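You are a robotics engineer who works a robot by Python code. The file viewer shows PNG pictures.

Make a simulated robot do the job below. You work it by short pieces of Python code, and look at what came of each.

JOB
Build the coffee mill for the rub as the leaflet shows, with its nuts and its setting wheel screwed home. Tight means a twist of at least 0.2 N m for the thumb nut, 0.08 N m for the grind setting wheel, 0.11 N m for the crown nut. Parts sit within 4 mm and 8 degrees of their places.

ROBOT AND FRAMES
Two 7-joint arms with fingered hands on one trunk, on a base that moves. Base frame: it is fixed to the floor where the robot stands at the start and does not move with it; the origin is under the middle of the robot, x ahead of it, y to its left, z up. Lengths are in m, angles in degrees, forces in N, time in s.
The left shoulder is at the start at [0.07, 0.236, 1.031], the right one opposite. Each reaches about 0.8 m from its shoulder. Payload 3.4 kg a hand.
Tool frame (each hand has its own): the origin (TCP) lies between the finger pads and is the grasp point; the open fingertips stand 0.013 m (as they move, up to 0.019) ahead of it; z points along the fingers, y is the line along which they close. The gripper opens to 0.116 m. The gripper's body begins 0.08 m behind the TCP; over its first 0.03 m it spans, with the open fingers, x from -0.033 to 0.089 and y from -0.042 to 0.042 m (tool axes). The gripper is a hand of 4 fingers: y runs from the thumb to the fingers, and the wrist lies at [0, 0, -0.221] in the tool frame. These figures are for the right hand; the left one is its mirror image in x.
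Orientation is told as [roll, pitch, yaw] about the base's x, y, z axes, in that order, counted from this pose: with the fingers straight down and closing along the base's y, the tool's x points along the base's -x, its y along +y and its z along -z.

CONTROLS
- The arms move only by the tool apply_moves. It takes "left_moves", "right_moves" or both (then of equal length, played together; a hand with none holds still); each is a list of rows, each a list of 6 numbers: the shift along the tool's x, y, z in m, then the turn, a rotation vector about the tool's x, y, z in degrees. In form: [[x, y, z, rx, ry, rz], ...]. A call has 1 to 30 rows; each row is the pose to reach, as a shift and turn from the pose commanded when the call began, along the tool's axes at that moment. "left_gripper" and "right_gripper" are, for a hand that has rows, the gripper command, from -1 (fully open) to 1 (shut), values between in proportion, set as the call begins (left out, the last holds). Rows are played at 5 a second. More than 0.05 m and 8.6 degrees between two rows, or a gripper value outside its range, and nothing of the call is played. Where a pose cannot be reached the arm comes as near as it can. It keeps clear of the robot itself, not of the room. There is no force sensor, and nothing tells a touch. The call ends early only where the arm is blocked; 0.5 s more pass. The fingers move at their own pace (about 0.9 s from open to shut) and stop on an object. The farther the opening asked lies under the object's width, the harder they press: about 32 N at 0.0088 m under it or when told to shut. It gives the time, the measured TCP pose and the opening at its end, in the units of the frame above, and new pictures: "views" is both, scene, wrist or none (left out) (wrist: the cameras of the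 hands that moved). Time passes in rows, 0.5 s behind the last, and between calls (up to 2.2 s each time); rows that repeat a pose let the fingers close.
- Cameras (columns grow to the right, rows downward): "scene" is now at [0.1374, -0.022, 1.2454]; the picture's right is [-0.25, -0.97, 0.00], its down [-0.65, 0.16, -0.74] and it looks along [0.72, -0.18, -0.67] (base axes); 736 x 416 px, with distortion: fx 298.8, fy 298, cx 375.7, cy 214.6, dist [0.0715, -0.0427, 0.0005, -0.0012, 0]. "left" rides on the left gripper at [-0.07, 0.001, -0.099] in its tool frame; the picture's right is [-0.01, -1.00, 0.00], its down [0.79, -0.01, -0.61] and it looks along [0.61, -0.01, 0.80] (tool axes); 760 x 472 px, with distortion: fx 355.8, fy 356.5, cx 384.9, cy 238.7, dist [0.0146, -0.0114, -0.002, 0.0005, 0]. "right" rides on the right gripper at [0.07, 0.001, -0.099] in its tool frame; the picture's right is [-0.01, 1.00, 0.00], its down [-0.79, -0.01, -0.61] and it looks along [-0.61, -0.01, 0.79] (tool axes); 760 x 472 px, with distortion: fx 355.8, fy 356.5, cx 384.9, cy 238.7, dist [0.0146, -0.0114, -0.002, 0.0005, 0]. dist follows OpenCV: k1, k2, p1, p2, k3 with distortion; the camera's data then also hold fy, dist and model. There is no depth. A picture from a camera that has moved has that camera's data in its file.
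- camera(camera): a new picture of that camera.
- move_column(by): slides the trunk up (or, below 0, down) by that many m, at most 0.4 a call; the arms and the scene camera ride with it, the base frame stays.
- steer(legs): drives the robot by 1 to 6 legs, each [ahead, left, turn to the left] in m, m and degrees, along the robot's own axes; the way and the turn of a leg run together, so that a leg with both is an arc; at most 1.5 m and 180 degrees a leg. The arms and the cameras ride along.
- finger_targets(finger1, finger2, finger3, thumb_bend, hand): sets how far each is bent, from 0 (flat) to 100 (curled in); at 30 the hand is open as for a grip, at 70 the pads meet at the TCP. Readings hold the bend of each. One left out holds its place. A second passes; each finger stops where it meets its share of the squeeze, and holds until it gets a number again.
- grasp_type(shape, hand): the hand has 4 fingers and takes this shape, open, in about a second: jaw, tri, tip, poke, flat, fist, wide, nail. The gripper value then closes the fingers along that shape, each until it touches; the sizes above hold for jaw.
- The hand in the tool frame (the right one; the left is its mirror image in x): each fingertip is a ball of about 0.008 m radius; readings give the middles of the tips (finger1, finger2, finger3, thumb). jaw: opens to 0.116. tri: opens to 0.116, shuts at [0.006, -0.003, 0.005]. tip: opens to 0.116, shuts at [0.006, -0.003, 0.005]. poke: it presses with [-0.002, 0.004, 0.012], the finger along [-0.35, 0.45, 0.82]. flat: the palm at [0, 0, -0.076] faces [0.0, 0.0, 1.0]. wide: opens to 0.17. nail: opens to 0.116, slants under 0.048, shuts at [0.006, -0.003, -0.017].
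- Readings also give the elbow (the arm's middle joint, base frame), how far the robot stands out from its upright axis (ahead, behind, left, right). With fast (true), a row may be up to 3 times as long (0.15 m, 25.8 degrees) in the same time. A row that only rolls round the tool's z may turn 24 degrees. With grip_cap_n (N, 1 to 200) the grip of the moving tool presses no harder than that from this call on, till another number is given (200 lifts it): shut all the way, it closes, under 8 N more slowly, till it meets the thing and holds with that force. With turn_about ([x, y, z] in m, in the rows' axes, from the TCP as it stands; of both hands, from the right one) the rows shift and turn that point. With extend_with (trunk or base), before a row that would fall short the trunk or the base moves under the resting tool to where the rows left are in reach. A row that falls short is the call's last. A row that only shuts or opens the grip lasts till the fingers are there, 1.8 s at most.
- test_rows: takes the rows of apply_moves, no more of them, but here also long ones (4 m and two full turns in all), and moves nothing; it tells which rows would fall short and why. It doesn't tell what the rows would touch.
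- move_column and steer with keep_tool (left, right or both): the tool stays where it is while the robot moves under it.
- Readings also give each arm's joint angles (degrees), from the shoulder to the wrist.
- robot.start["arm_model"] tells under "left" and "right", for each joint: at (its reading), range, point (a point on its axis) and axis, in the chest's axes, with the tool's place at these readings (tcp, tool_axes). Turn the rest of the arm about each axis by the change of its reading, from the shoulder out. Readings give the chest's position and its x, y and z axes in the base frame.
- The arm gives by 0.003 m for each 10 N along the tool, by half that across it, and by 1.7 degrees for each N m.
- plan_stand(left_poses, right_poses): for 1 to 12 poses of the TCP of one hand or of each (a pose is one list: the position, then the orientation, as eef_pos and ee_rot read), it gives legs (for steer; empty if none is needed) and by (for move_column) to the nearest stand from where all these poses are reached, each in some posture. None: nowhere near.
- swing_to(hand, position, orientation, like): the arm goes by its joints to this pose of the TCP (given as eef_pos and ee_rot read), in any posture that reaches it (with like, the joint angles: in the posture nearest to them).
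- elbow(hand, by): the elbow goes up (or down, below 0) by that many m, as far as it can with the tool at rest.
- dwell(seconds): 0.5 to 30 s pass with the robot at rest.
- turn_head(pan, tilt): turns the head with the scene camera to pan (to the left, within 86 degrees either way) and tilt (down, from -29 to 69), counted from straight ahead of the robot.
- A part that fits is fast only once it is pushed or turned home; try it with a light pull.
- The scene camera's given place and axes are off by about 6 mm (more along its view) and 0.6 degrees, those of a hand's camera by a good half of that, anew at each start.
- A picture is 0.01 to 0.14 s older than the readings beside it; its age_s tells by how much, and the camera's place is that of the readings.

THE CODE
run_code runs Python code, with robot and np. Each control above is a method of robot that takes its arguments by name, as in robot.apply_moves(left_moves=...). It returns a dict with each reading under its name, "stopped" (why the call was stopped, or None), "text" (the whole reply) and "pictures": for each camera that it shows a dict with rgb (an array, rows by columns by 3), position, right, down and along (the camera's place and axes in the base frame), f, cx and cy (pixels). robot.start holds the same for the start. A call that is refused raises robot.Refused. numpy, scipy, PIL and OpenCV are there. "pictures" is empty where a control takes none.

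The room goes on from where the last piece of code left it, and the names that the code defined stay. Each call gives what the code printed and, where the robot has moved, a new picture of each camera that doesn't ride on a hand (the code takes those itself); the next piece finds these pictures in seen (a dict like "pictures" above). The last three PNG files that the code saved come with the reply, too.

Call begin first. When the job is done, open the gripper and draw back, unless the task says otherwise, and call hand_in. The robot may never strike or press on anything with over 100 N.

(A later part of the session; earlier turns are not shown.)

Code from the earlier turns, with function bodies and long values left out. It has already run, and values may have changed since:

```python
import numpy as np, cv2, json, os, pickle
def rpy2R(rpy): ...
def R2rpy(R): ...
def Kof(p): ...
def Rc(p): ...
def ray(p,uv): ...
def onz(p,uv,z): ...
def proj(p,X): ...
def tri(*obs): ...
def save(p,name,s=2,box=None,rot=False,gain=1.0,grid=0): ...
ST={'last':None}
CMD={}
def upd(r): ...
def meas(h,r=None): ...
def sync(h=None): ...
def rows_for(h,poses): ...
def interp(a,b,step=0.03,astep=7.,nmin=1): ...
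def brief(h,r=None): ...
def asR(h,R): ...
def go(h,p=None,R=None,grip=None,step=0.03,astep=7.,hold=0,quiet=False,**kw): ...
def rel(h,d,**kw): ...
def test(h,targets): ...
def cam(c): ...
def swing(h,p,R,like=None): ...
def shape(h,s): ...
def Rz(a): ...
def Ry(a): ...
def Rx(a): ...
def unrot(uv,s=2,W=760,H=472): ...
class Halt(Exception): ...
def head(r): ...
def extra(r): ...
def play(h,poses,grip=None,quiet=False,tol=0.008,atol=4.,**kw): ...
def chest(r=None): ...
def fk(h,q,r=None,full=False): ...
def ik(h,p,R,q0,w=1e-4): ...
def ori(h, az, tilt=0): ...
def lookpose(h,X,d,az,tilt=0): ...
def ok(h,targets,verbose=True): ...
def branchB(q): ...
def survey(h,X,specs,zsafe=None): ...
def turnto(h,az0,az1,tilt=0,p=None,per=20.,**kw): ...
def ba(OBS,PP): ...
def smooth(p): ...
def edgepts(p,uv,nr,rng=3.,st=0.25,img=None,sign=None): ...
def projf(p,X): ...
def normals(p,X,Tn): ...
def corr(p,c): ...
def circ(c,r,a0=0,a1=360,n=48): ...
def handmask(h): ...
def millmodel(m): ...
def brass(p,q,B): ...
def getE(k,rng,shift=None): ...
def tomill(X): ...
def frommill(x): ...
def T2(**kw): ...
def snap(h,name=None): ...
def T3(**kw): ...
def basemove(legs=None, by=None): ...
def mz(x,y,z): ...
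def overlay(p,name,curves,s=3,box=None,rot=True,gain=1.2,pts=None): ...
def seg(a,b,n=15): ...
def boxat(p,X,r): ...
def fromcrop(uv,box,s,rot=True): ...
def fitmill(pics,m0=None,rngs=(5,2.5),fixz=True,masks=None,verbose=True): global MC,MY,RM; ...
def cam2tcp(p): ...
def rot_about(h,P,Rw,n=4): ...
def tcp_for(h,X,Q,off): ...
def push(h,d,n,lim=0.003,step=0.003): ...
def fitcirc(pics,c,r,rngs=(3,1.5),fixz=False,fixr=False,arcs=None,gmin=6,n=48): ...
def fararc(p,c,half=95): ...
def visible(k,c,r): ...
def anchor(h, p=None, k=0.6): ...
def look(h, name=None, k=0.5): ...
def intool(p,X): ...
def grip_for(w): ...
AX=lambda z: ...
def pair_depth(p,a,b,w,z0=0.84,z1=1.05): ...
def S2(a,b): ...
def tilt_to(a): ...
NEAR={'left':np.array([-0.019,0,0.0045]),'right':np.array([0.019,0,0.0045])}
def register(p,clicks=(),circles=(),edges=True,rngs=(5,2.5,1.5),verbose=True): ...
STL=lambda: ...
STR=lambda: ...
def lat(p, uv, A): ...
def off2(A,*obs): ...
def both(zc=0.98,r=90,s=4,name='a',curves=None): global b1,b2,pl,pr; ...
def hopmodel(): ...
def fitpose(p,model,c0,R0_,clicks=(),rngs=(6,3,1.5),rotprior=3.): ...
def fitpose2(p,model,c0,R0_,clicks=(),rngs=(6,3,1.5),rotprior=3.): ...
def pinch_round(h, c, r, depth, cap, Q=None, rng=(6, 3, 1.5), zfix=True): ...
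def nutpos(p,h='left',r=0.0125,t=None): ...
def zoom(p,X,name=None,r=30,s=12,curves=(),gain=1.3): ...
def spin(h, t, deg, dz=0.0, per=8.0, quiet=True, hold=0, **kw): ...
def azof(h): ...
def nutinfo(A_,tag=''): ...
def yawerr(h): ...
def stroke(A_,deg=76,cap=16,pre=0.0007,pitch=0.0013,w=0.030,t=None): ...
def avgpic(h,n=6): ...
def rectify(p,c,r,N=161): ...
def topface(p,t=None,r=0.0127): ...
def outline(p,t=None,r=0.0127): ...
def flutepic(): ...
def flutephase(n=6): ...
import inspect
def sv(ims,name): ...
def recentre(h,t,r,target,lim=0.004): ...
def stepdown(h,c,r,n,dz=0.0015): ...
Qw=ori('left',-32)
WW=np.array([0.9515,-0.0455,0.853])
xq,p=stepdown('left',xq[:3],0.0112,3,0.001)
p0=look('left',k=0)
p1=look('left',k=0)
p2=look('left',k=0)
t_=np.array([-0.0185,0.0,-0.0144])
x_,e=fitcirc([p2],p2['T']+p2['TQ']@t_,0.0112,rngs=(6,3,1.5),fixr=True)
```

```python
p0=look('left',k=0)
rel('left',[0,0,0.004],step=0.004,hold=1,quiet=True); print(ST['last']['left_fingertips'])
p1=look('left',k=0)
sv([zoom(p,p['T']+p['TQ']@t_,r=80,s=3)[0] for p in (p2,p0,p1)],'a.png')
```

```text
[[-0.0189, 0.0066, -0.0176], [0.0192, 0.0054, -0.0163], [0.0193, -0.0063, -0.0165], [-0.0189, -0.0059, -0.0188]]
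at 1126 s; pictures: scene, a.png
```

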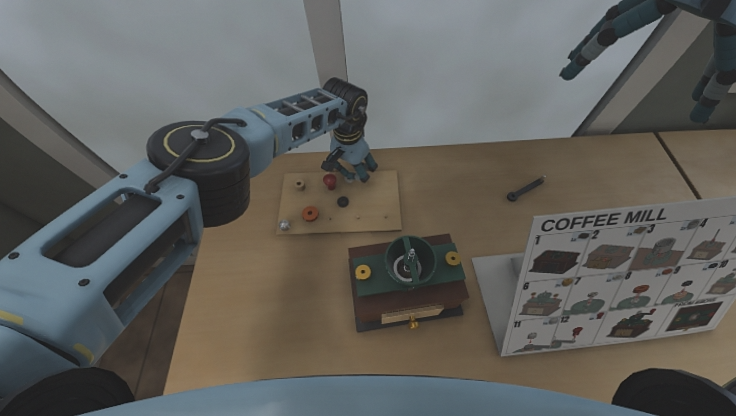

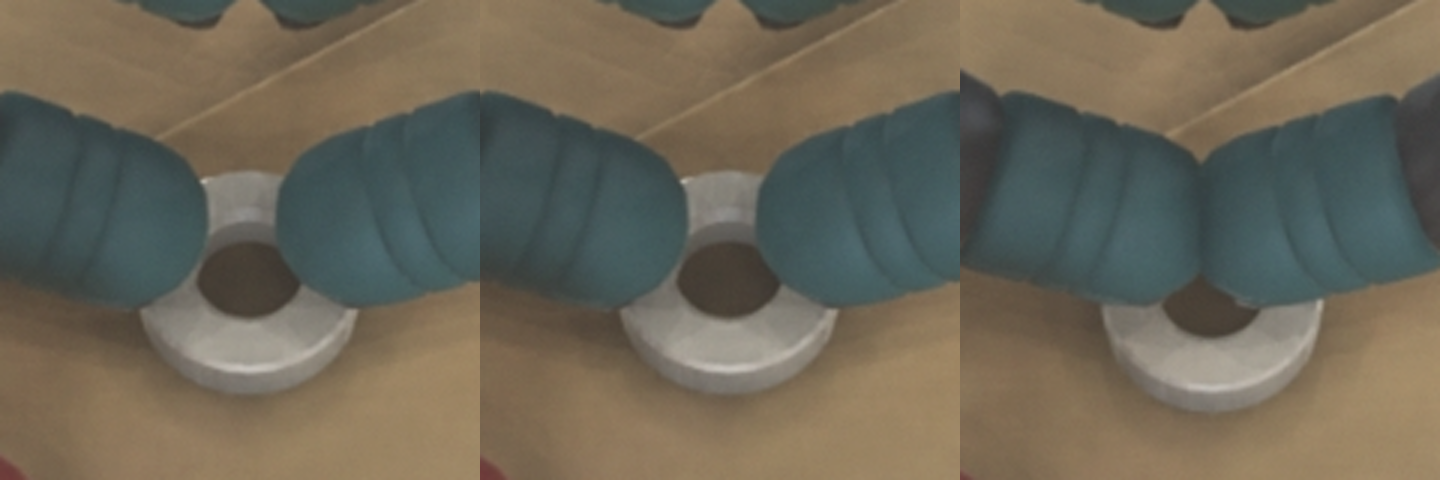

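```python
rel('left',[0,0,0.03],step=0.01,quiet=True)
go('left',[0.93,-0.10,1.02],ori('left',-75),quiet=True)
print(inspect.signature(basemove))
basemove([],-0.06)
print(ST['last']['chest position'],CMD['left'][0],CMD['right'][0])
shape('left','jaw')
go('left',[0.94,-0.14,0.95],ori('left',-75),grip=-1,hold=2)
p=avgpic('left',3); p=look('left',k=0); save(p,'a.png',rot=True); pc1=p
```

```text
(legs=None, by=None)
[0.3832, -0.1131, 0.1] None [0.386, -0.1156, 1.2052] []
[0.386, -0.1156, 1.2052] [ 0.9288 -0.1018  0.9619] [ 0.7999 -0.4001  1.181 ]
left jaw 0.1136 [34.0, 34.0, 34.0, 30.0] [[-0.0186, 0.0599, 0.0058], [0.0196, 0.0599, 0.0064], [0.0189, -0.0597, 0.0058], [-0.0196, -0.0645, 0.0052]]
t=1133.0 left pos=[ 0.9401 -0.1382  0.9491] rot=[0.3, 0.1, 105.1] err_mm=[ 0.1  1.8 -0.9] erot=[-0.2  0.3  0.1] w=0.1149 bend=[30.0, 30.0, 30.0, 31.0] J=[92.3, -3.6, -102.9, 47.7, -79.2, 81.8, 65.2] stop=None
at 1133 s; pictures: scene, a.png
```

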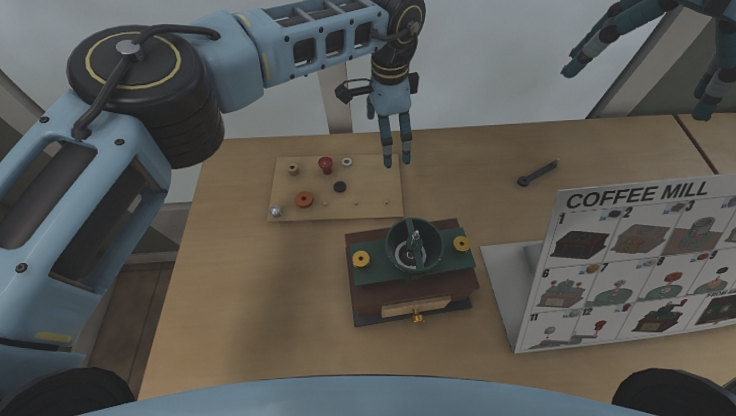

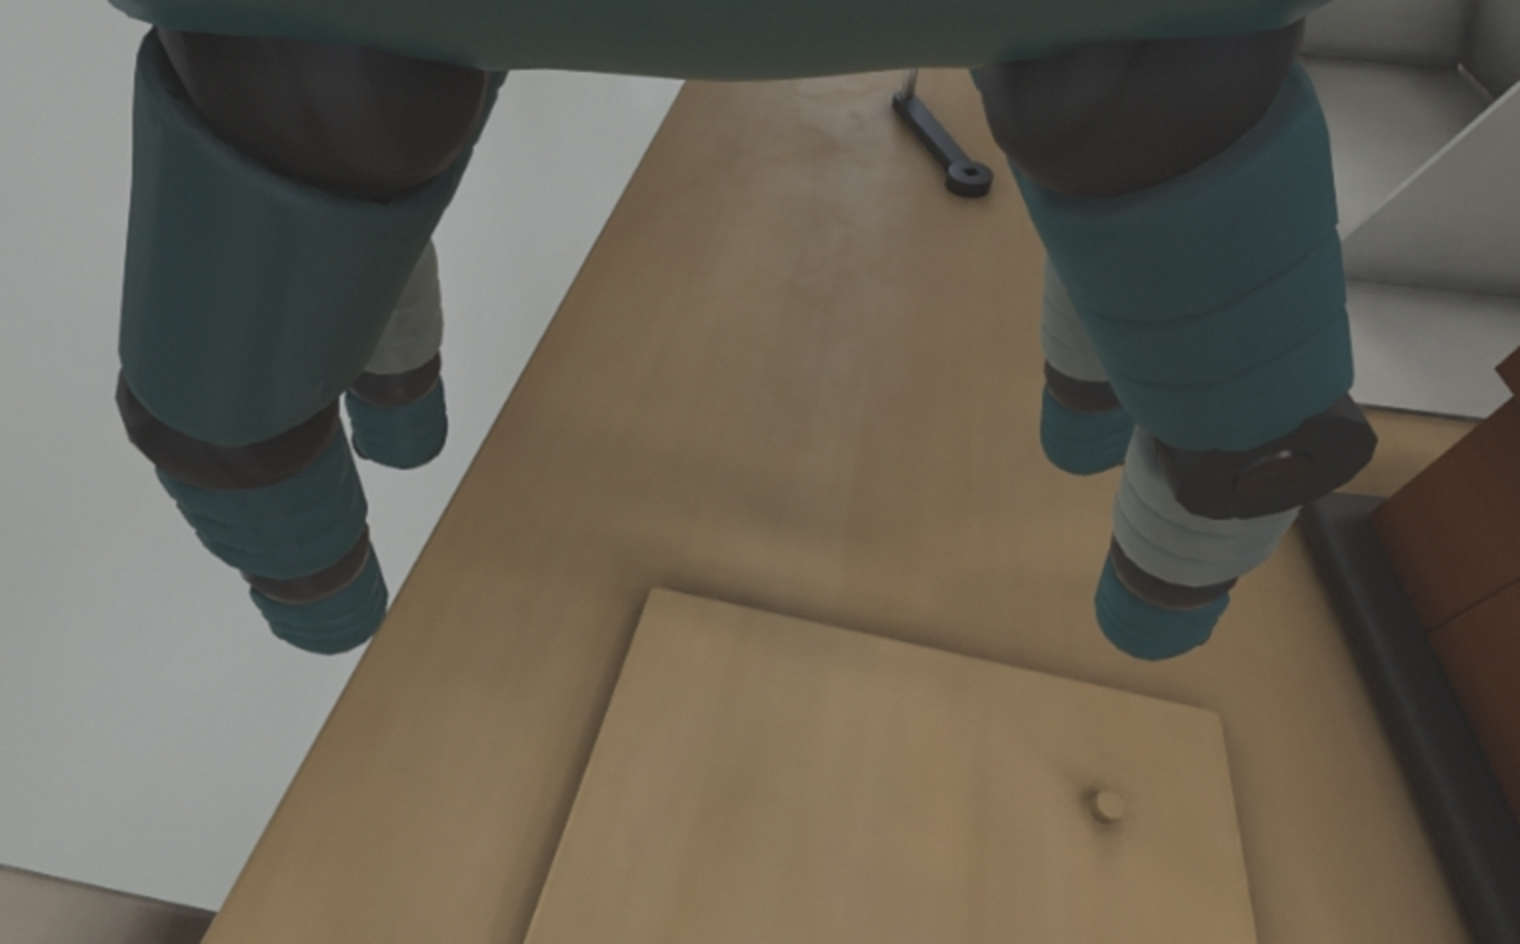

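```python
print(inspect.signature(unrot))
K0=onz(p,unrot([652,587]),0.847); K1=onz(p,unrot([1220,714]),0.847); K2=onz(p,unrot([525,942]),0.847); print(K0,K1,K2)
e1=(K1-K0)/np.linalg.norm(K1-K0); e2=(K2-K0)/np.linalg.norm(K2-K0); dg=-(e1+e2); dg/=np.linalg.norm(dg)
print(e1,e2,dg,np.degrees(np.arctan2(dg[1],dg[0])))
Qw=ori('left',-80)
go('left',tcp_for('left',WW+[0,0,0.06],Qw,NEAR['left']),Qw,grip=grip_for(0.032),hold=2)
p=look('left',k=0); xq,e=fitcirc([p],WW,0.0112,rngs=(10,5,1.5),fixz=True); print(xq,e)
save(p,'a.png',rot=True)
```

```text
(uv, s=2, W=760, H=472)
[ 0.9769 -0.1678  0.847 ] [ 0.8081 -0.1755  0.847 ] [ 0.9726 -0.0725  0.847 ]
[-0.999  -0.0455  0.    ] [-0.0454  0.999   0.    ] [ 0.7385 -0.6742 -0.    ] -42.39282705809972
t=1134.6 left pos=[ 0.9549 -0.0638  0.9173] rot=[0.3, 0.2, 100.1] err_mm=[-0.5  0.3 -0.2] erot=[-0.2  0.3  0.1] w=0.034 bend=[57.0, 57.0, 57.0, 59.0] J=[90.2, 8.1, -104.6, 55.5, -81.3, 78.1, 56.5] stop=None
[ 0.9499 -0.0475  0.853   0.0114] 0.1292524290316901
at 1135 s; pictures: scene, a.png
```

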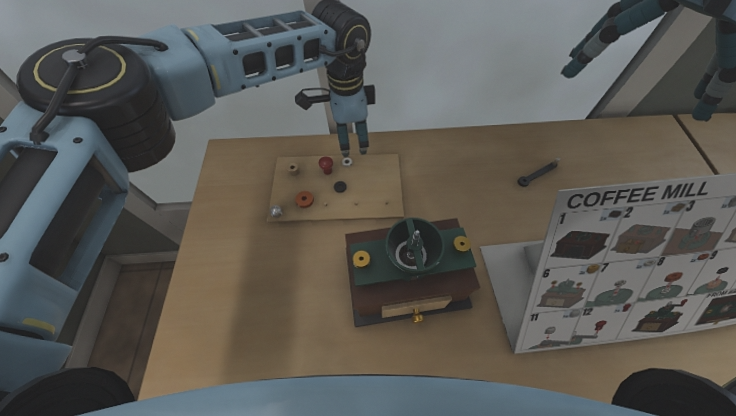

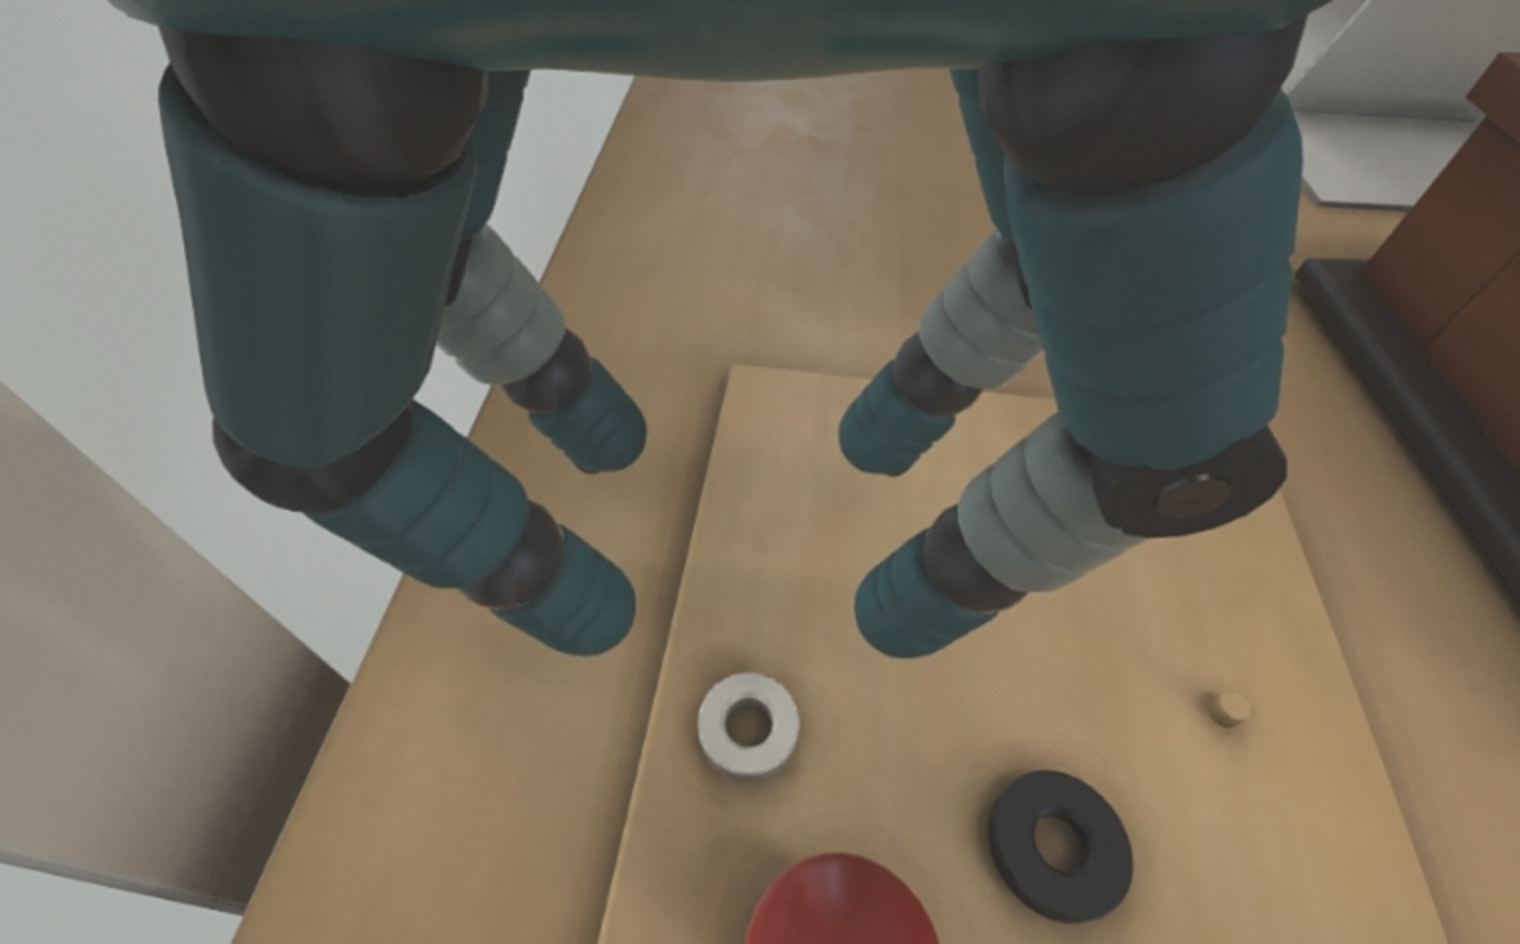

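```python
Qw=ori('left',-42.4)
go('left',tcp_for('left',xq[:3]+[0,0,0.04],Qw,NEAR['left']),Qw,grip=grip_for(0.030),hold=1,quiet=True)
go('left',tcp_for('left',xq[:3]+[0,0,0.014],Qw,NEAR['left']),Qw,step=0.012,hold=2)
p=look('left',k=0); xq,e=fitcirc([p],xq[:3],0.0112,rngs=(8,4,1.5),fixr=True); t=intool(p,xq[:3]); print(xq,e,t*1000)
rel('left',Qw@np.r_[t[:2]-NEAR['left'][:2],0]+[0,0,-0.005],hold=1,quiet=True)
xq,p=stepdown('left',xq[:3],0.0112,4,0.0015)
sv([zoom(p,xq[:3],r=110,s=4)[0]],'a.png')
```

```text
t=1137.7 left pos=[ 0.9634 -0.0593  0.8693] rot=[0.3, -0.2, 138.0] err_mm=[-0.9  0.6 -2.2] erot=[-0.1  0.3  0.4] w=0.0299 bend=[60.0, 60.0, 60.0, 60.0] J=[84.9, 4.7, -106.8, 47.6, -81.8, 73.9, 90.1] stop=None
[ 0.9511 -0.0473  0.8572  0.0112] 0.17151770740240957 [-18.2029  -0.41    14.3653]
cmd 0.865 meas 0.8626 camT 0.865 part in tool [-19.7   1.4   8.8] 0.2 tips z [3.6 3.9 3.9 4.5] y [ 23.1  23.  -23.2 -23.5]
cmd 0.8635 meas 0.8616 camT 0.8635 part in tool [-19.3   1.3   7.6] 0.19 tips z [3.6 3.9 3.9 4.5] y [ 23.1  23.  -23.2 -23.5]
cmd 0.862 meas 0.8614 camT 0.862 part in tool [-19.    1.4   7.4] 0.19 tips z [3.6 3.9 3.9 5.2] y [ 23.1  23.  -23.2 -23.6]
cmd 0.8605 meas 0.8613 camT 0.8605 part in tool [-18.9   1.3   7.5] 0.16 tips z [3.6 3.9 3.9 5.2] y [ 23.1  23.  -23.2 -23.6]
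at 1140 s; pictures: scene, a.png
```

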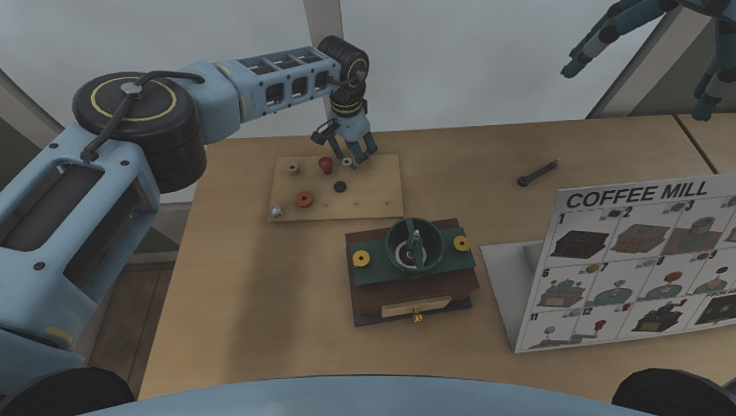

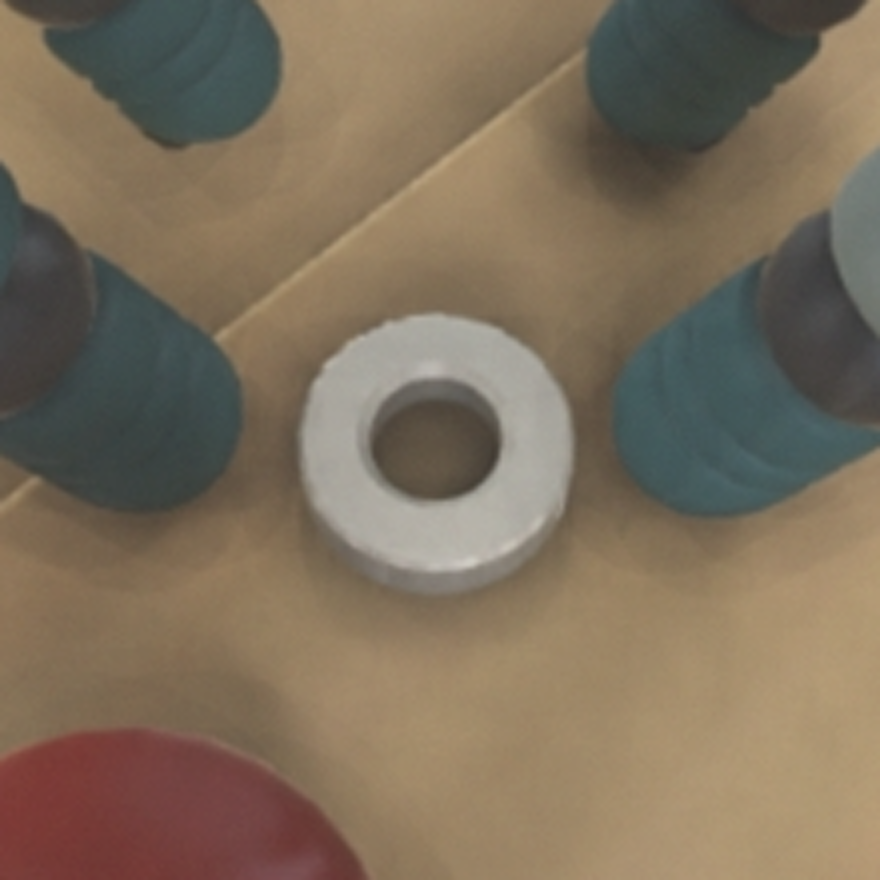

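```python
rel('left',[0,0,0.0036],hold=1,quiet=True)
go('left',grip=grip_for(0.015),hold=4,grip_cap_n=5); print(ST['last']['left_fingertips'])
p0=look('left',k=0)
goal=K0-0.0075*dg; print(goal)
wt=np.array([-0.019,0.0013,0.008])
cur=CMD['left'][0]+Qw@wt; dv=goal-0.012*dg-cur; dv[2]=0; print(dv)
rel('left',dv*0.2,step=0.004,hold=1)
p1=look('left',k=0)
sv([zoom(p,p['T']+p['TQ']@wt,r=110,s=3)[0] for p in (p0,p1)],'a.png')
```

```text
t=1143.3 left pos=[ 0.9641 -0.0582  0.8647] rot=[0.3, -0.4, 137.8] err_mm=[-1.5  1.5  0.6] erot=[0.  0.5 0.2] w=0.0135 bend=[69.0, 67.0, 66.0, 66.0] J=[84.1, 3.9, -106.8, 45.6, -81.8, 73.8, 89.1] stop=None
[[-0.0199, 0.0102, 0.0032], [0.019, 0.0132, 0.0036], [0.0195, -0.0139, 0.0038], [-0.0193, -0.012, 0.0025]]
[ 0.9714 -0.1627  0.847 ]
[ 0.0119 -0.1068  0.    ]
t=1145.0 left pos=[ 0.9663 -0.0804  0.8661] rot=[0.2, -0.4, 137.8] err_mm=[-1.7  0.6  2. ] erot=[0.1 0.4 0.2] w=0.0161 bend=[65.0, 65.0, 65.0, 64.0] J=[83.0, -2.0, -106.3, 37.9, -81.5, 74.9, 87.4] stop=None
at 1145 s; pictures: scene, a.png
```

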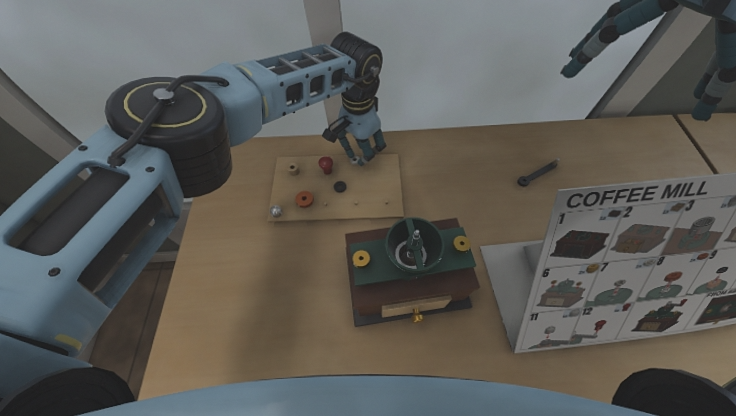

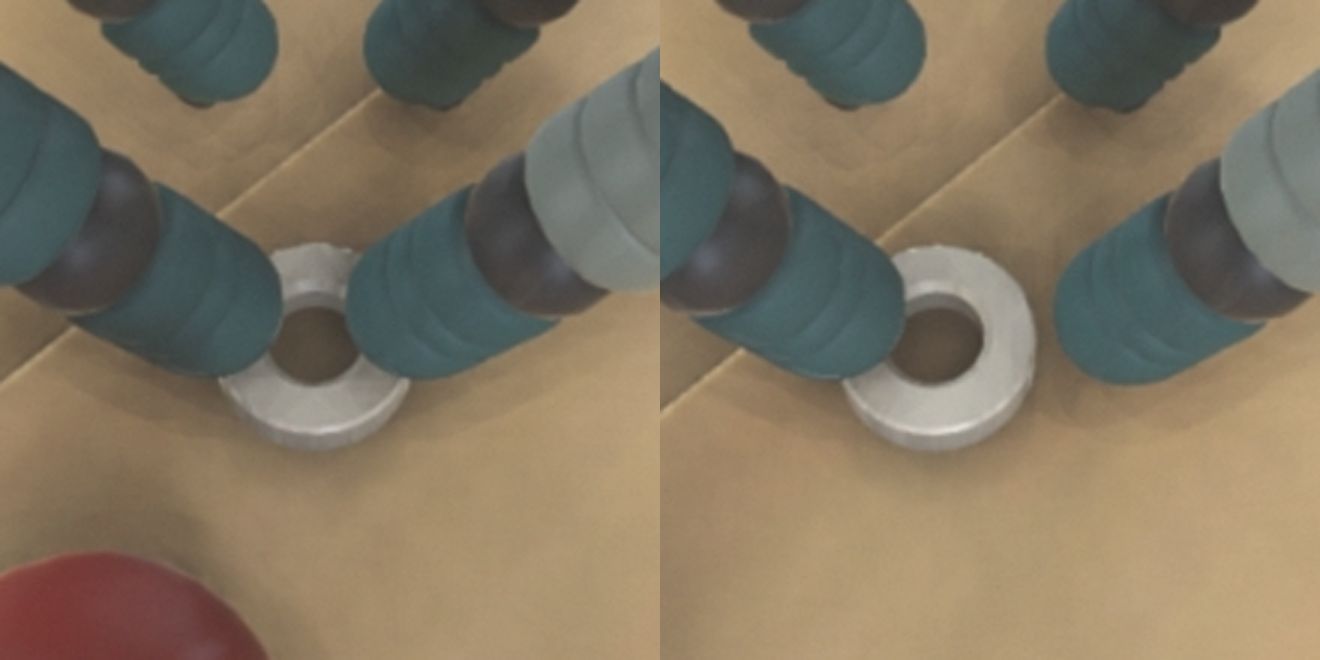

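```python
def setz(h,z,tol=0.0005,n=3):
    for i in range(n):
        e=z-meas(h)[0][2]
        if abs(e)<tol: break
        rel(h,[0,0,float(np.clip(e,-0.004,0.004))],hold=1,quiet=True)
    return meas(h)[0][2]
def partintool(h,t,r,rng=(10,5,2.5,1.5),**kw):
    p=look(h,k=0); x,e=fitcirc([p],p['T']+p['TQ']@t,r,rngs=rng,fixr=True,**kw); return intool(p,x[:3]),e,p
go('left',grip=grip_for(0.030),hold=3,quiet=True)
t,e,p=partintool('left',np.array([-0.019,-0.004,0.011]),0.0112); print(t*1000,e)
rel('left',Qw@np.r_[t[:2]-NEAR['left'][:2],0],hold=1,quiet=True)
print(setz('left',0.8620),CMD['left'][0])
t,e,p=partintool('left',np.array([-0.019,0.0,0.008]),0.0112); print(t*1000,e)
go('left',grip=grip_for(0.017),hold=4,grip_cap_n=3); print(ST['last']['left_fingertips'])
p0=look('left',k=0)
cur=CMD['left'][0]+Qw@wt; dv=goal-0.012*dg-cur; dv[2]=0; print(dv)
rel('left',dv*0.25,step=0.004,hold=1)
p1=look('left',k=0)
sv([zoom(p,p['T']+p['TQ']@wt,r=110,s=3)[0] for p in (p0,p1)],'a.png')
```

```text
[-18.466   -3.9753   8.5684] 0.21967263370222004
0.8617 [ 0.9714 -0.078   0.8634]
[-18.5508   0.07     8.1352] 0.1101721700008654
t=1149.9 left pos=[ 0.9709 -0.0783  0.8633] rot=[0.1, -0.4, 137.9] err_mm=[-0.5 -0.3 -0.1] erot=[0.2 0.4 0.3] w=0.0167 bend=[65.0, 67.0, 66.0, 64.0] J=[82.6, -2.3, -106.2, 36.5, -81.3, 74.8, 86.2] stop=None
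[[-0.0191, 0.0143, 0.0043], [0.0193, 0.0127, 0.0037], [0.0185, -0.0149, 0.0036], [-0.0177, -0.0153, 0.0046]]
[ 0.006  -0.0885  0.    ]
t=1151.9 left pos=[ 0.9732 -0.0993  0.862 ] rot=[0.3, -0.4, 137.8] err_mm=[ 0.3  0.8 -1.4] erot=[0.  0.5 0.2] w=0.0174 bend=[65.0, 66.0, 66.0, 64.0] J=[80.5, -11.0, -105.6, 23.0, -80.8, 76.4, 81.8] stop=None
at 1152 s; pictures: scene, a.png
```

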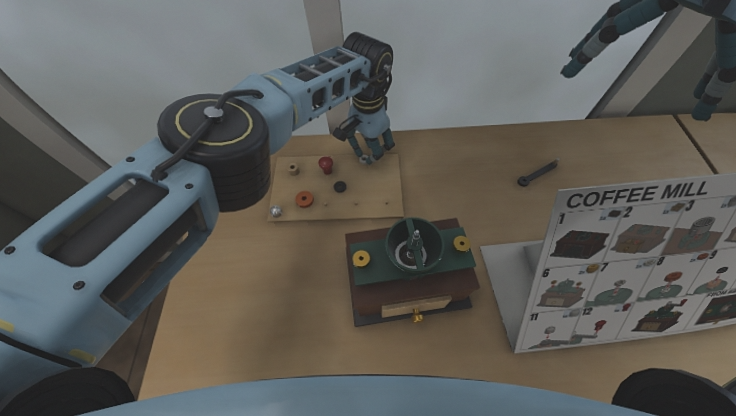

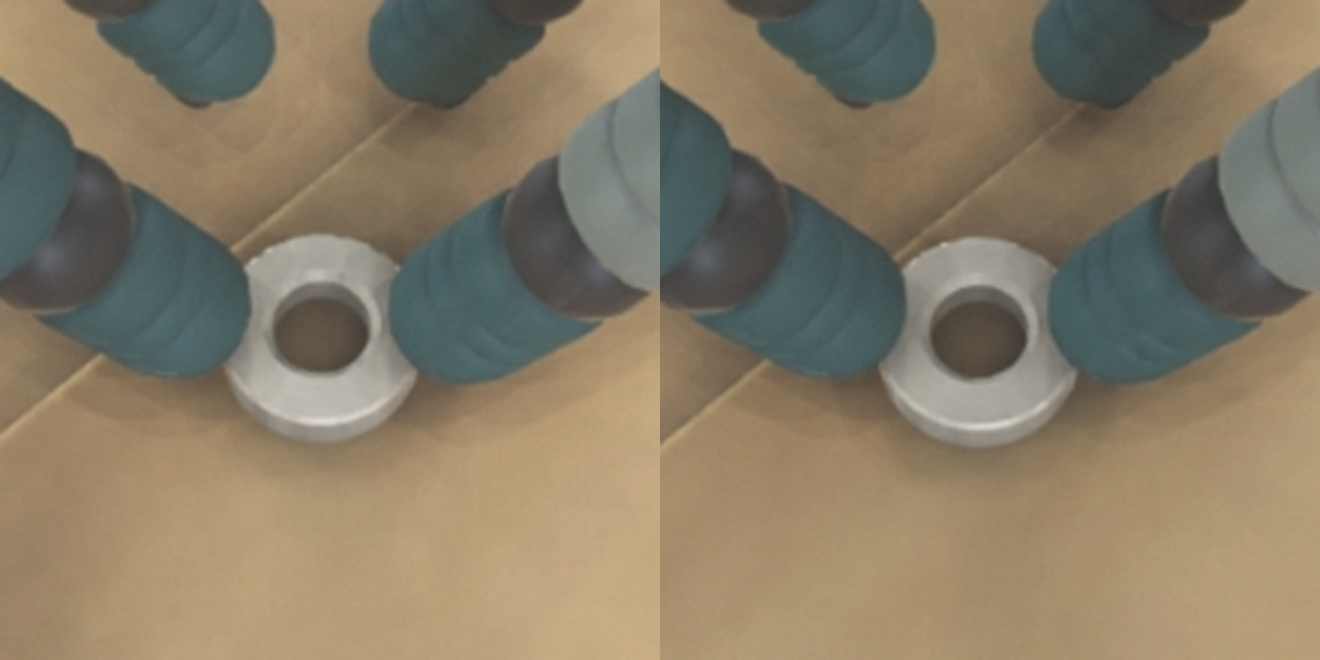

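```python
wpos=CMD['left'][0]+Qw@wt
go('left',grip=grip_for(0.030),hold=3,quiet=True)
rel('left',[0,0,0.02],step=0.01,quiet=True); rel('left',[-0.01,0.03,0.07],quiet=True)
basemove([[0,-0.09,0]])
print(CMD['left'][0],CMD['right'][0])
Qw=ori('left',-42.4)
tg=tcp_for('left',np.r_[wpos[:2],0.853+0.05],Qw,NEAR['left']); print(ok('left',[(tg,Qw),(tcp_for('left',np.r_[goal[:2],0.846],Qw,NEAR['left']),Qw)]))
go('left',tg,Qw,hold=2)
p=look('left',k=0); xq,e=fitcirc([p],np.r_[wpos[:2],0.853],0.0114,rngs=(14,8,4,1.5),fixz=True); print(xq,e,wpos)
save(p,'a.png',rot=True)
```

```text
[0.3851, -0.2018, 0.0] None [0.3856, -0.2063, 1.2055] []
[ 0.9632 -0.1597  0.9534] [ 0.8002 -0.4929  1.1793]
left hand would fall short: row 2 (row 2: the arm is stretched; short by 0.009 m and 0.0 degrees; the last pose is in reach with the trunk moved by -0.05 m; with extend_with the robot looks for a place from which the rows are in reach)
False
t=1158.4 left pos=[ 0.9718 -0.098   0.9083] rot=[0.2, -0.1, 137.7] err_mm=[-0.7  2.7  0.8] erot=[-0.1  0.2  0.1] w=0.0317 bend=[59.0, 60.0, 60.0, 59.0] J=[89.2, 13.7, -105.1, 54.6, -81.5, 77.2, 87.7] stop=None
[ 0.9589 -0.0896  0.853   0.0114] 0.09576561817514327 [ 0.958  -0.0883  0.8554]
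at 1158 s; pictures: scene, a.png
```

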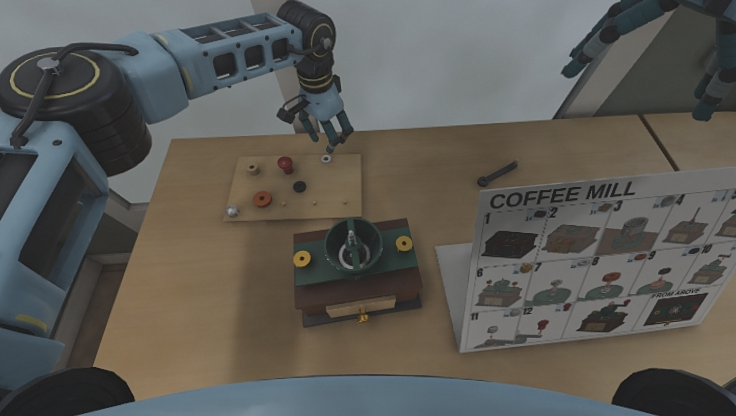

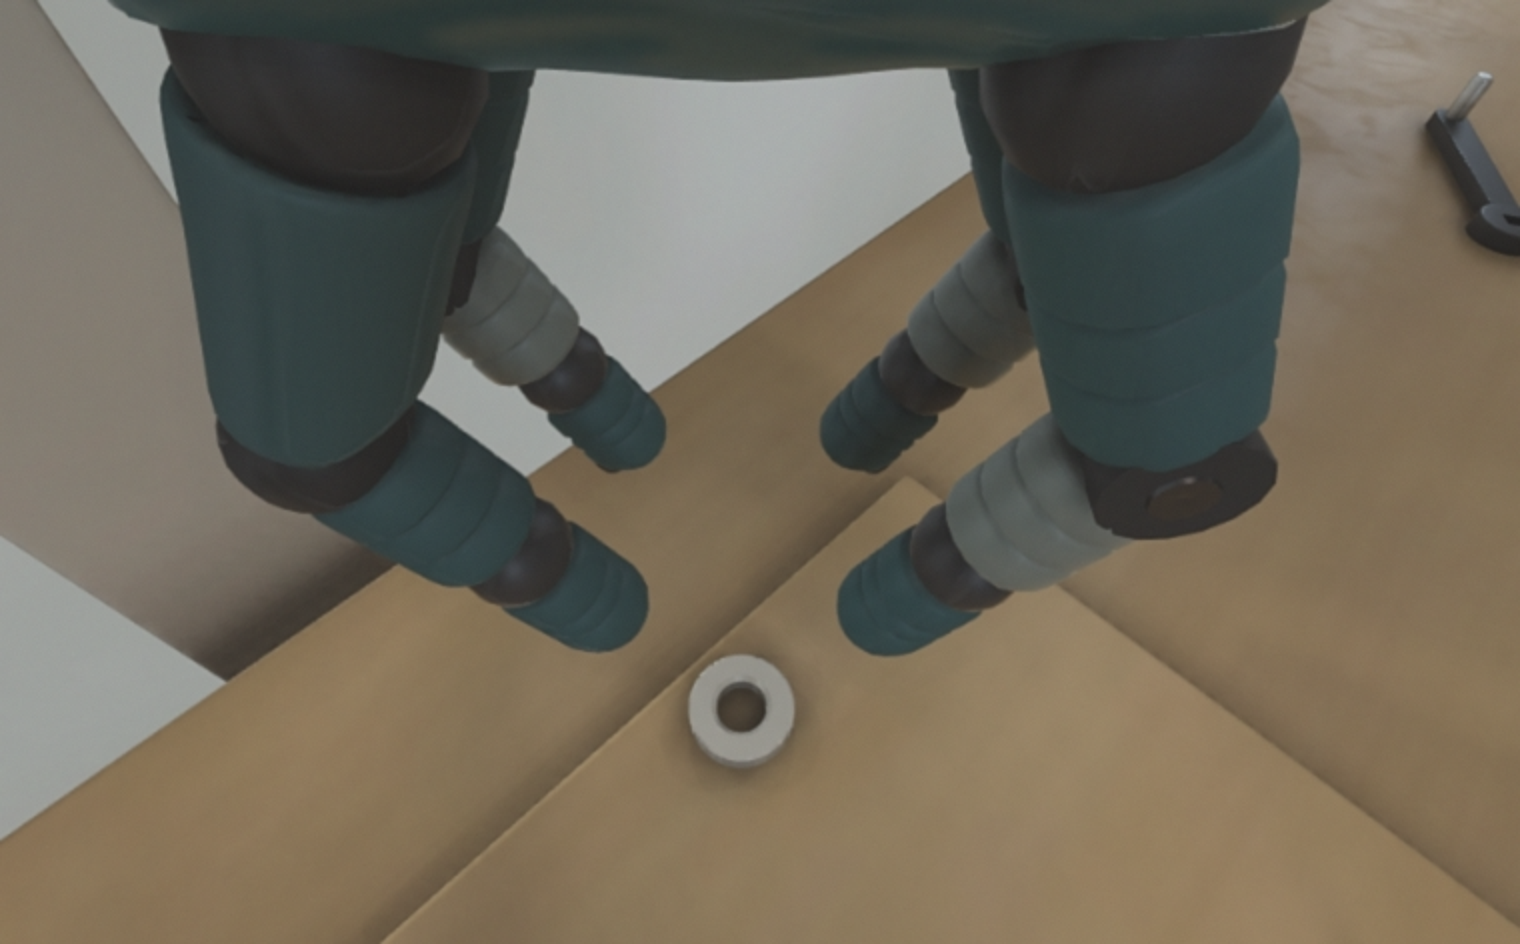

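```python
rel('right',[0,0.03,0.07],quiet=True)
rel('left',[-0.01,0.03,0.08],quiet=True)
basemove([[0,-0.04,0]],-0.045)
print(CMD['left'][0],CMD['right'][0],ST['last']['left_elbow'],ST['last']['right_elbow'])
tg=tcp_for('left',xq[:3]+[0,0,0.03],Qw,NEAR['left']); print(ok('left',[(tg,Qw),(tcp_for('left',np.r_[goal[:2]+0.01*dg[:2],0.846],Qw,NEAR['left']),Qw)]))
go('left',tg,Qw,grip=grip_for(0.029),hold=2,grip_cap_n=5)
p=look('left',k=0); xq,e=fitcirc([p],xq[:3],0.0114,rngs=(14,8,4,1.5),fixz=True); print(xq,e)
go('left',tcp_for('left',xq[:3]+[0,0,0.012],Qw,NEAR['left']),Qw,step=0.01,hold=2)
t,e,p=partintool('left',np.array([-0.019,0.0,0.015]),0.0112); print(t*1000,e)
save(p,'a.png',rot=True)
```

```text
[0.3816, -0.2393, 0.1] None [0.3877, -0.2457, 1.1613] []
[ 0.9613 -0.1095  0.9445] [ 0.8009 -0.5011  1.2043] [0.7128, 0.0725, 1.1918] [0.5711, -0.6725, 1.3171]
True
t=1165.1 left pos=[ 0.9717 -0.1011  0.8861] rot=[0.1, -0.2, 137.7] err_mm=[-1.6  0.8 -1.4] erot=[0.1 0.2 0.1] w=0.0279 bend=[60.0, 60.0, 60.0, 60.0] J=[92.2, 20.5, -104.9, 60.3, -81.1, 78.7, 86.3] stop=None
[ 0.96   -0.0895  0.853   0.0115] 0.13121891106264583
t=1166.1 left pos=[ 0.9735 -0.1007  0.8665] rot=[0.1, -0.2, 137.7] err_mm=[-0.9  1.2 -3. ] erot=[0.1 0.2 0.1] w=0.0279 bend=[60.0, 60.0, 60.0, 60.0] J=[90.1, 19.5, -105.4, 58.3, -81.7, 77.0, 85.5] stop=None
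[-21.0808   0.444   12.1789] 0.12717173664531892
at 1166 s; pictures: scene, a.png
```

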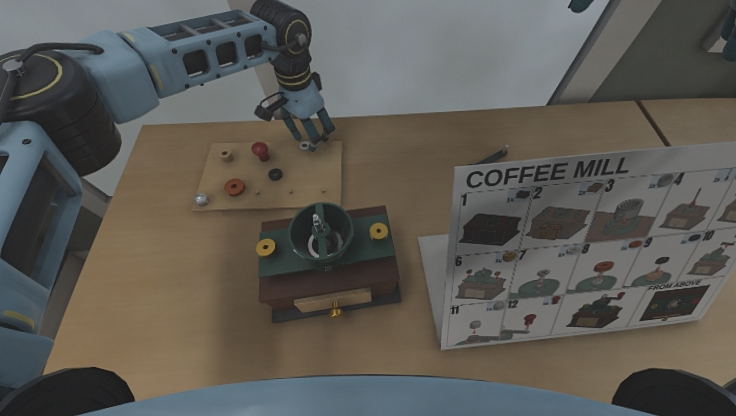

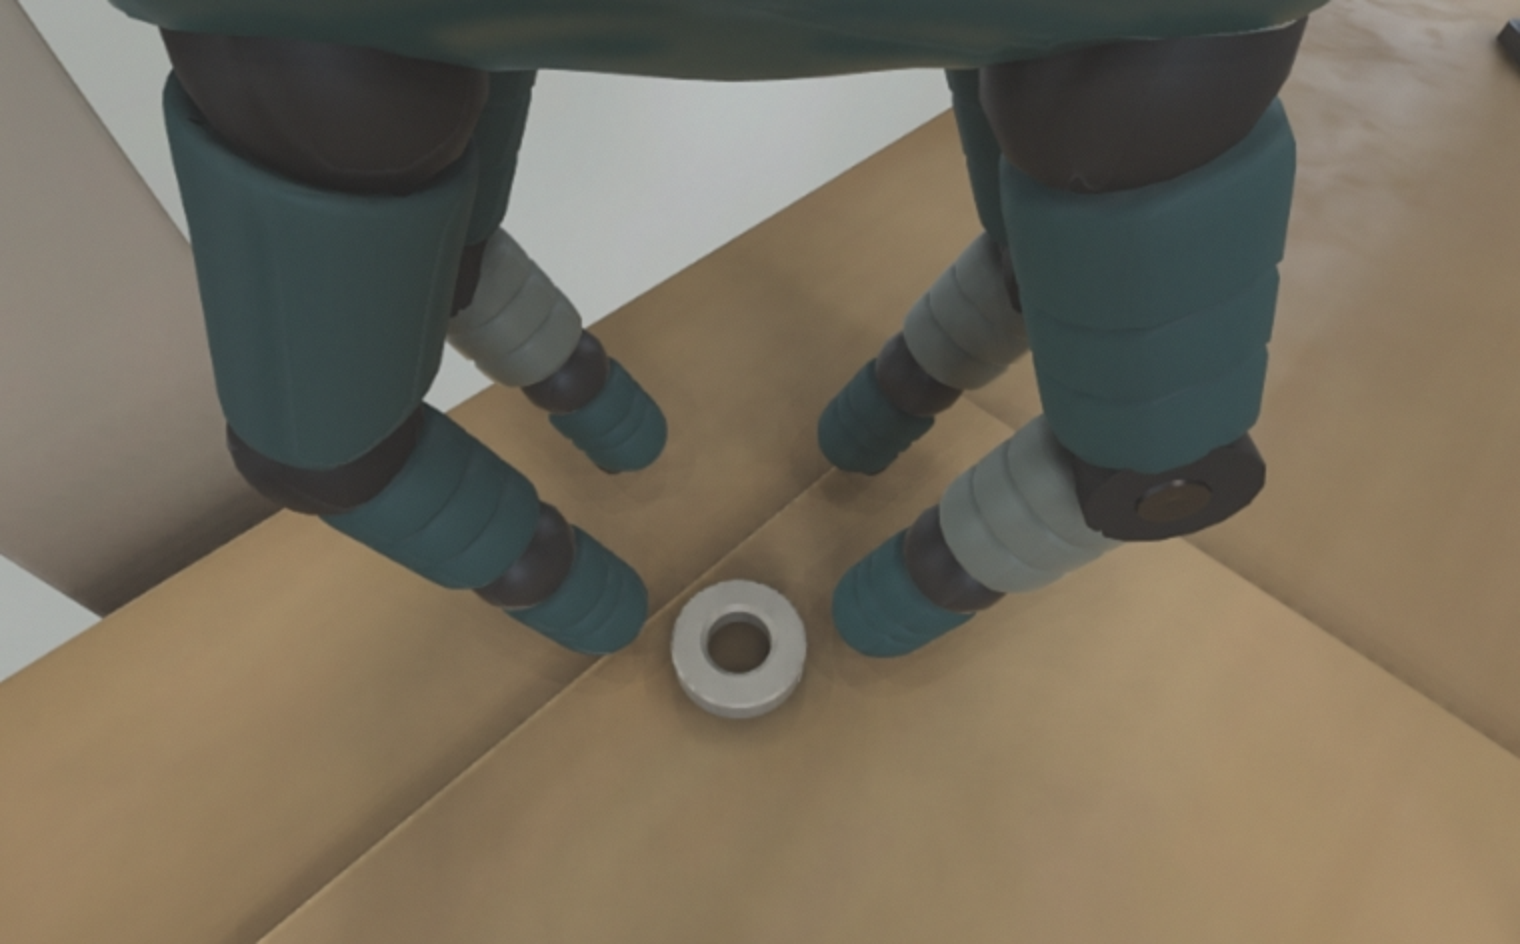

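```python
rel('left',Qw@np.r_[t[:2]-NEAR['left'][:2],0]+[0,0,-0.002],hold=1,quiet=True)
print(setz('left',0.8619),CMD['left'][0])
t,e,p=partintool('left',np.array([-0.019,0.0,0.008]),0.0112); print(t*1000,e)
go('left',grip=grip_for(0.017),hold=4,grip_cap_n=3); print(ST['last']['left_fingertips'])
ims=[]
cur=CMD['left'][0]+Qw@wt; dv=goal-0.010*dg-cur; dv[2]=0; print(dv)
for k in range(3):
    rel('left',dv/3,step=0.004,hold=1)
    p1=look('left',k=0); ims.append(zoom(p1,p1['T']+p1['TQ']@wt,r=110,s=2)[0])
    t,e,p=partintool('left',wt,0.0112,rng=(4,2,1.5)); print(t*1000,e)
    if np.linalg.norm(t[:2]-wt[:2])>0.004: break
    setz('left',0.8622,tol=0.001,n=1)
sv(ims,'a.png'); save(p,'b.png',rot=True)
```

```text
0.8631 [ 0.973  -0.1004  0.8612]
[-20.3587   0.5824   7.4725] 0.17321435214323416
t=1169.9 left pos=[ 0.9742 -0.1     0.8614] rot=[0.1, -0.2, 137.7] err_mm=[1.2 0.4 0.2] erot=[0.1 0.2 0.1] w=0.0206 bend=[64.0, 67.0, 68.0, 62.0] J=[89.5, 19.4, -105.6, 58.0, -81.9, 76.5, 85.4] stop=None
[[-0.0186, 0.0171, 0.0042], [0.0191, 0.0128, 0.0029], [0.0188, -0.0121, 0.0028], [-0.0181, -0.0168, 0.0049]]
[ 0.006  -0.0675  0.    ]
t=1171.5 left pos=[ 0.9746 -0.1223  0.8617] rot=[0.1, -0.3, 137.7] err_mm=[-0.3  0.6  0.5] erot=[0.1 0.3 0.1] w=0.0206 bend=[64.0, 67.0, 68.0, 62.0] J=[89.1, 15.7, -105.2, 55.4, -81.8, 76.8, 86.5] stop=None
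[-20.6505   0.3088   6.3515] 0.1293189498359669
t=1173.1 left pos=[ 0.9759 -0.1441  0.8616] rot=[0.0, -0.3, 137.7] err_mm=[-1.   1.2  0.4] erot=[0.2 0.2 0.1] w=0.0206 bend=[64.0, 67.0, 68.0, 62.0] J=[88.5, 11.4, -104.8, 51.4, -81.6, 77.3, 86.9] stop=None
[-20.72     0.1994   6.2287] 0.07925755374586363
t=1174.6 left pos=[ 0.9778 -0.1668  0.8594] rot=[0.0, -0.3, 137.7] err_mm=[-1.1  1.  -1.8] erot=[0.2 0.2 0.1] w=0.0207 bend=[65.0, 67.0, 68.0, 62.0] J=[87.8, 6.8, -104.4, 46.6, -81.4, 77.9, 86.8] stop=None
[-20.8735   0.2224   5.9409] 0.10661950808570574
at 1176 s; pictures: scene, a.png, b.png
```

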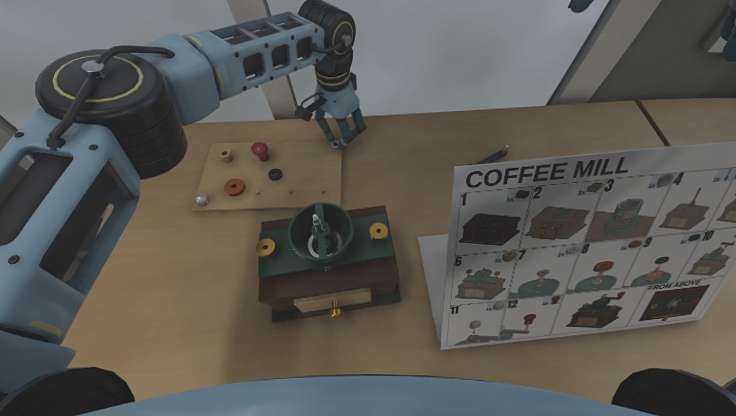

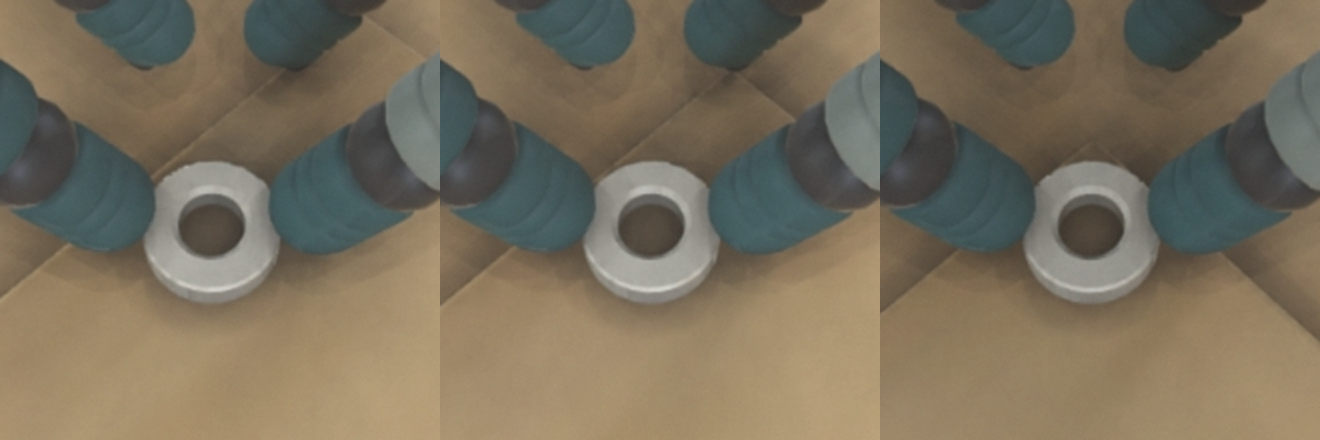

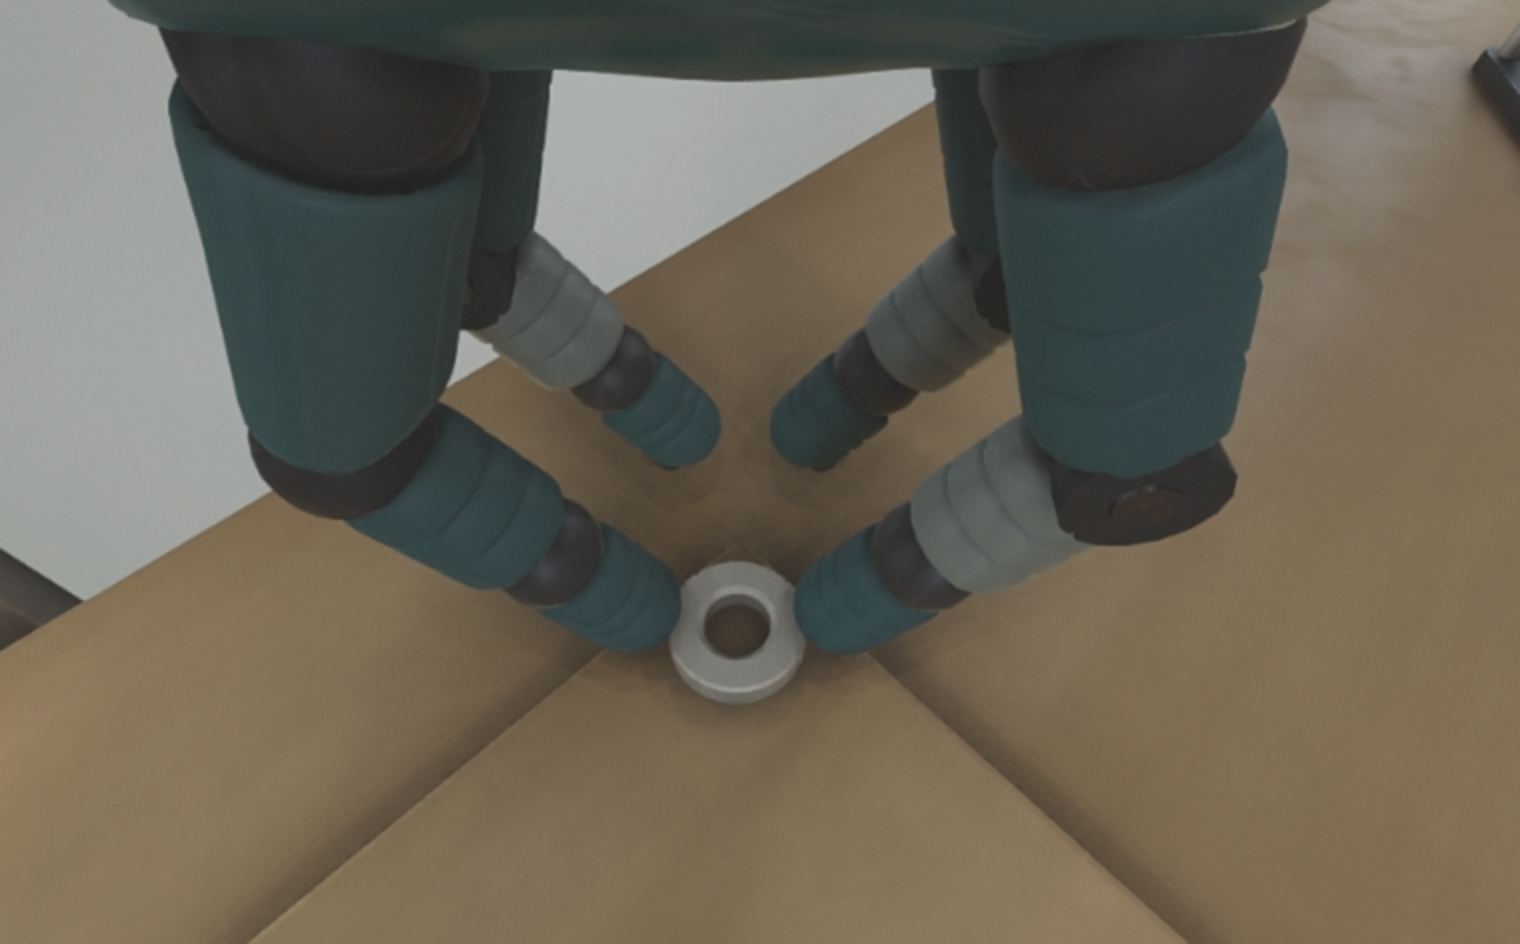

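```python
Kc=onz(p,unrot([738,543]),0.8475); wc=p['T']+p['TQ']@t; print(Kc,wc,(Kc-wc)@dg)
rel('left',dg*0.010,step=0.003,hold=1,quiet=True)
go('left',grip=grip_for(0.030),hold=3,quiet=True)
t,e,p=partintool('left',wt,0.0112,rng=(4,2,1.5)); print(t*1000,e,meas('left')[0])
sv([zoom(p,p['T']+p['TQ']@wt,r=110,s=4)[0]],'a.png')
```

```text
[ 0.9779 -0.1668  0.8475] [ 0.9633 -0.154   0.8553] 0.019457048885702523
[-21.0539   0.8055   7.9491] 0.1863820803324083 [ 0.9878 -0.1729  0.8622]
at 1179 s; pictures: scene, a.png
```

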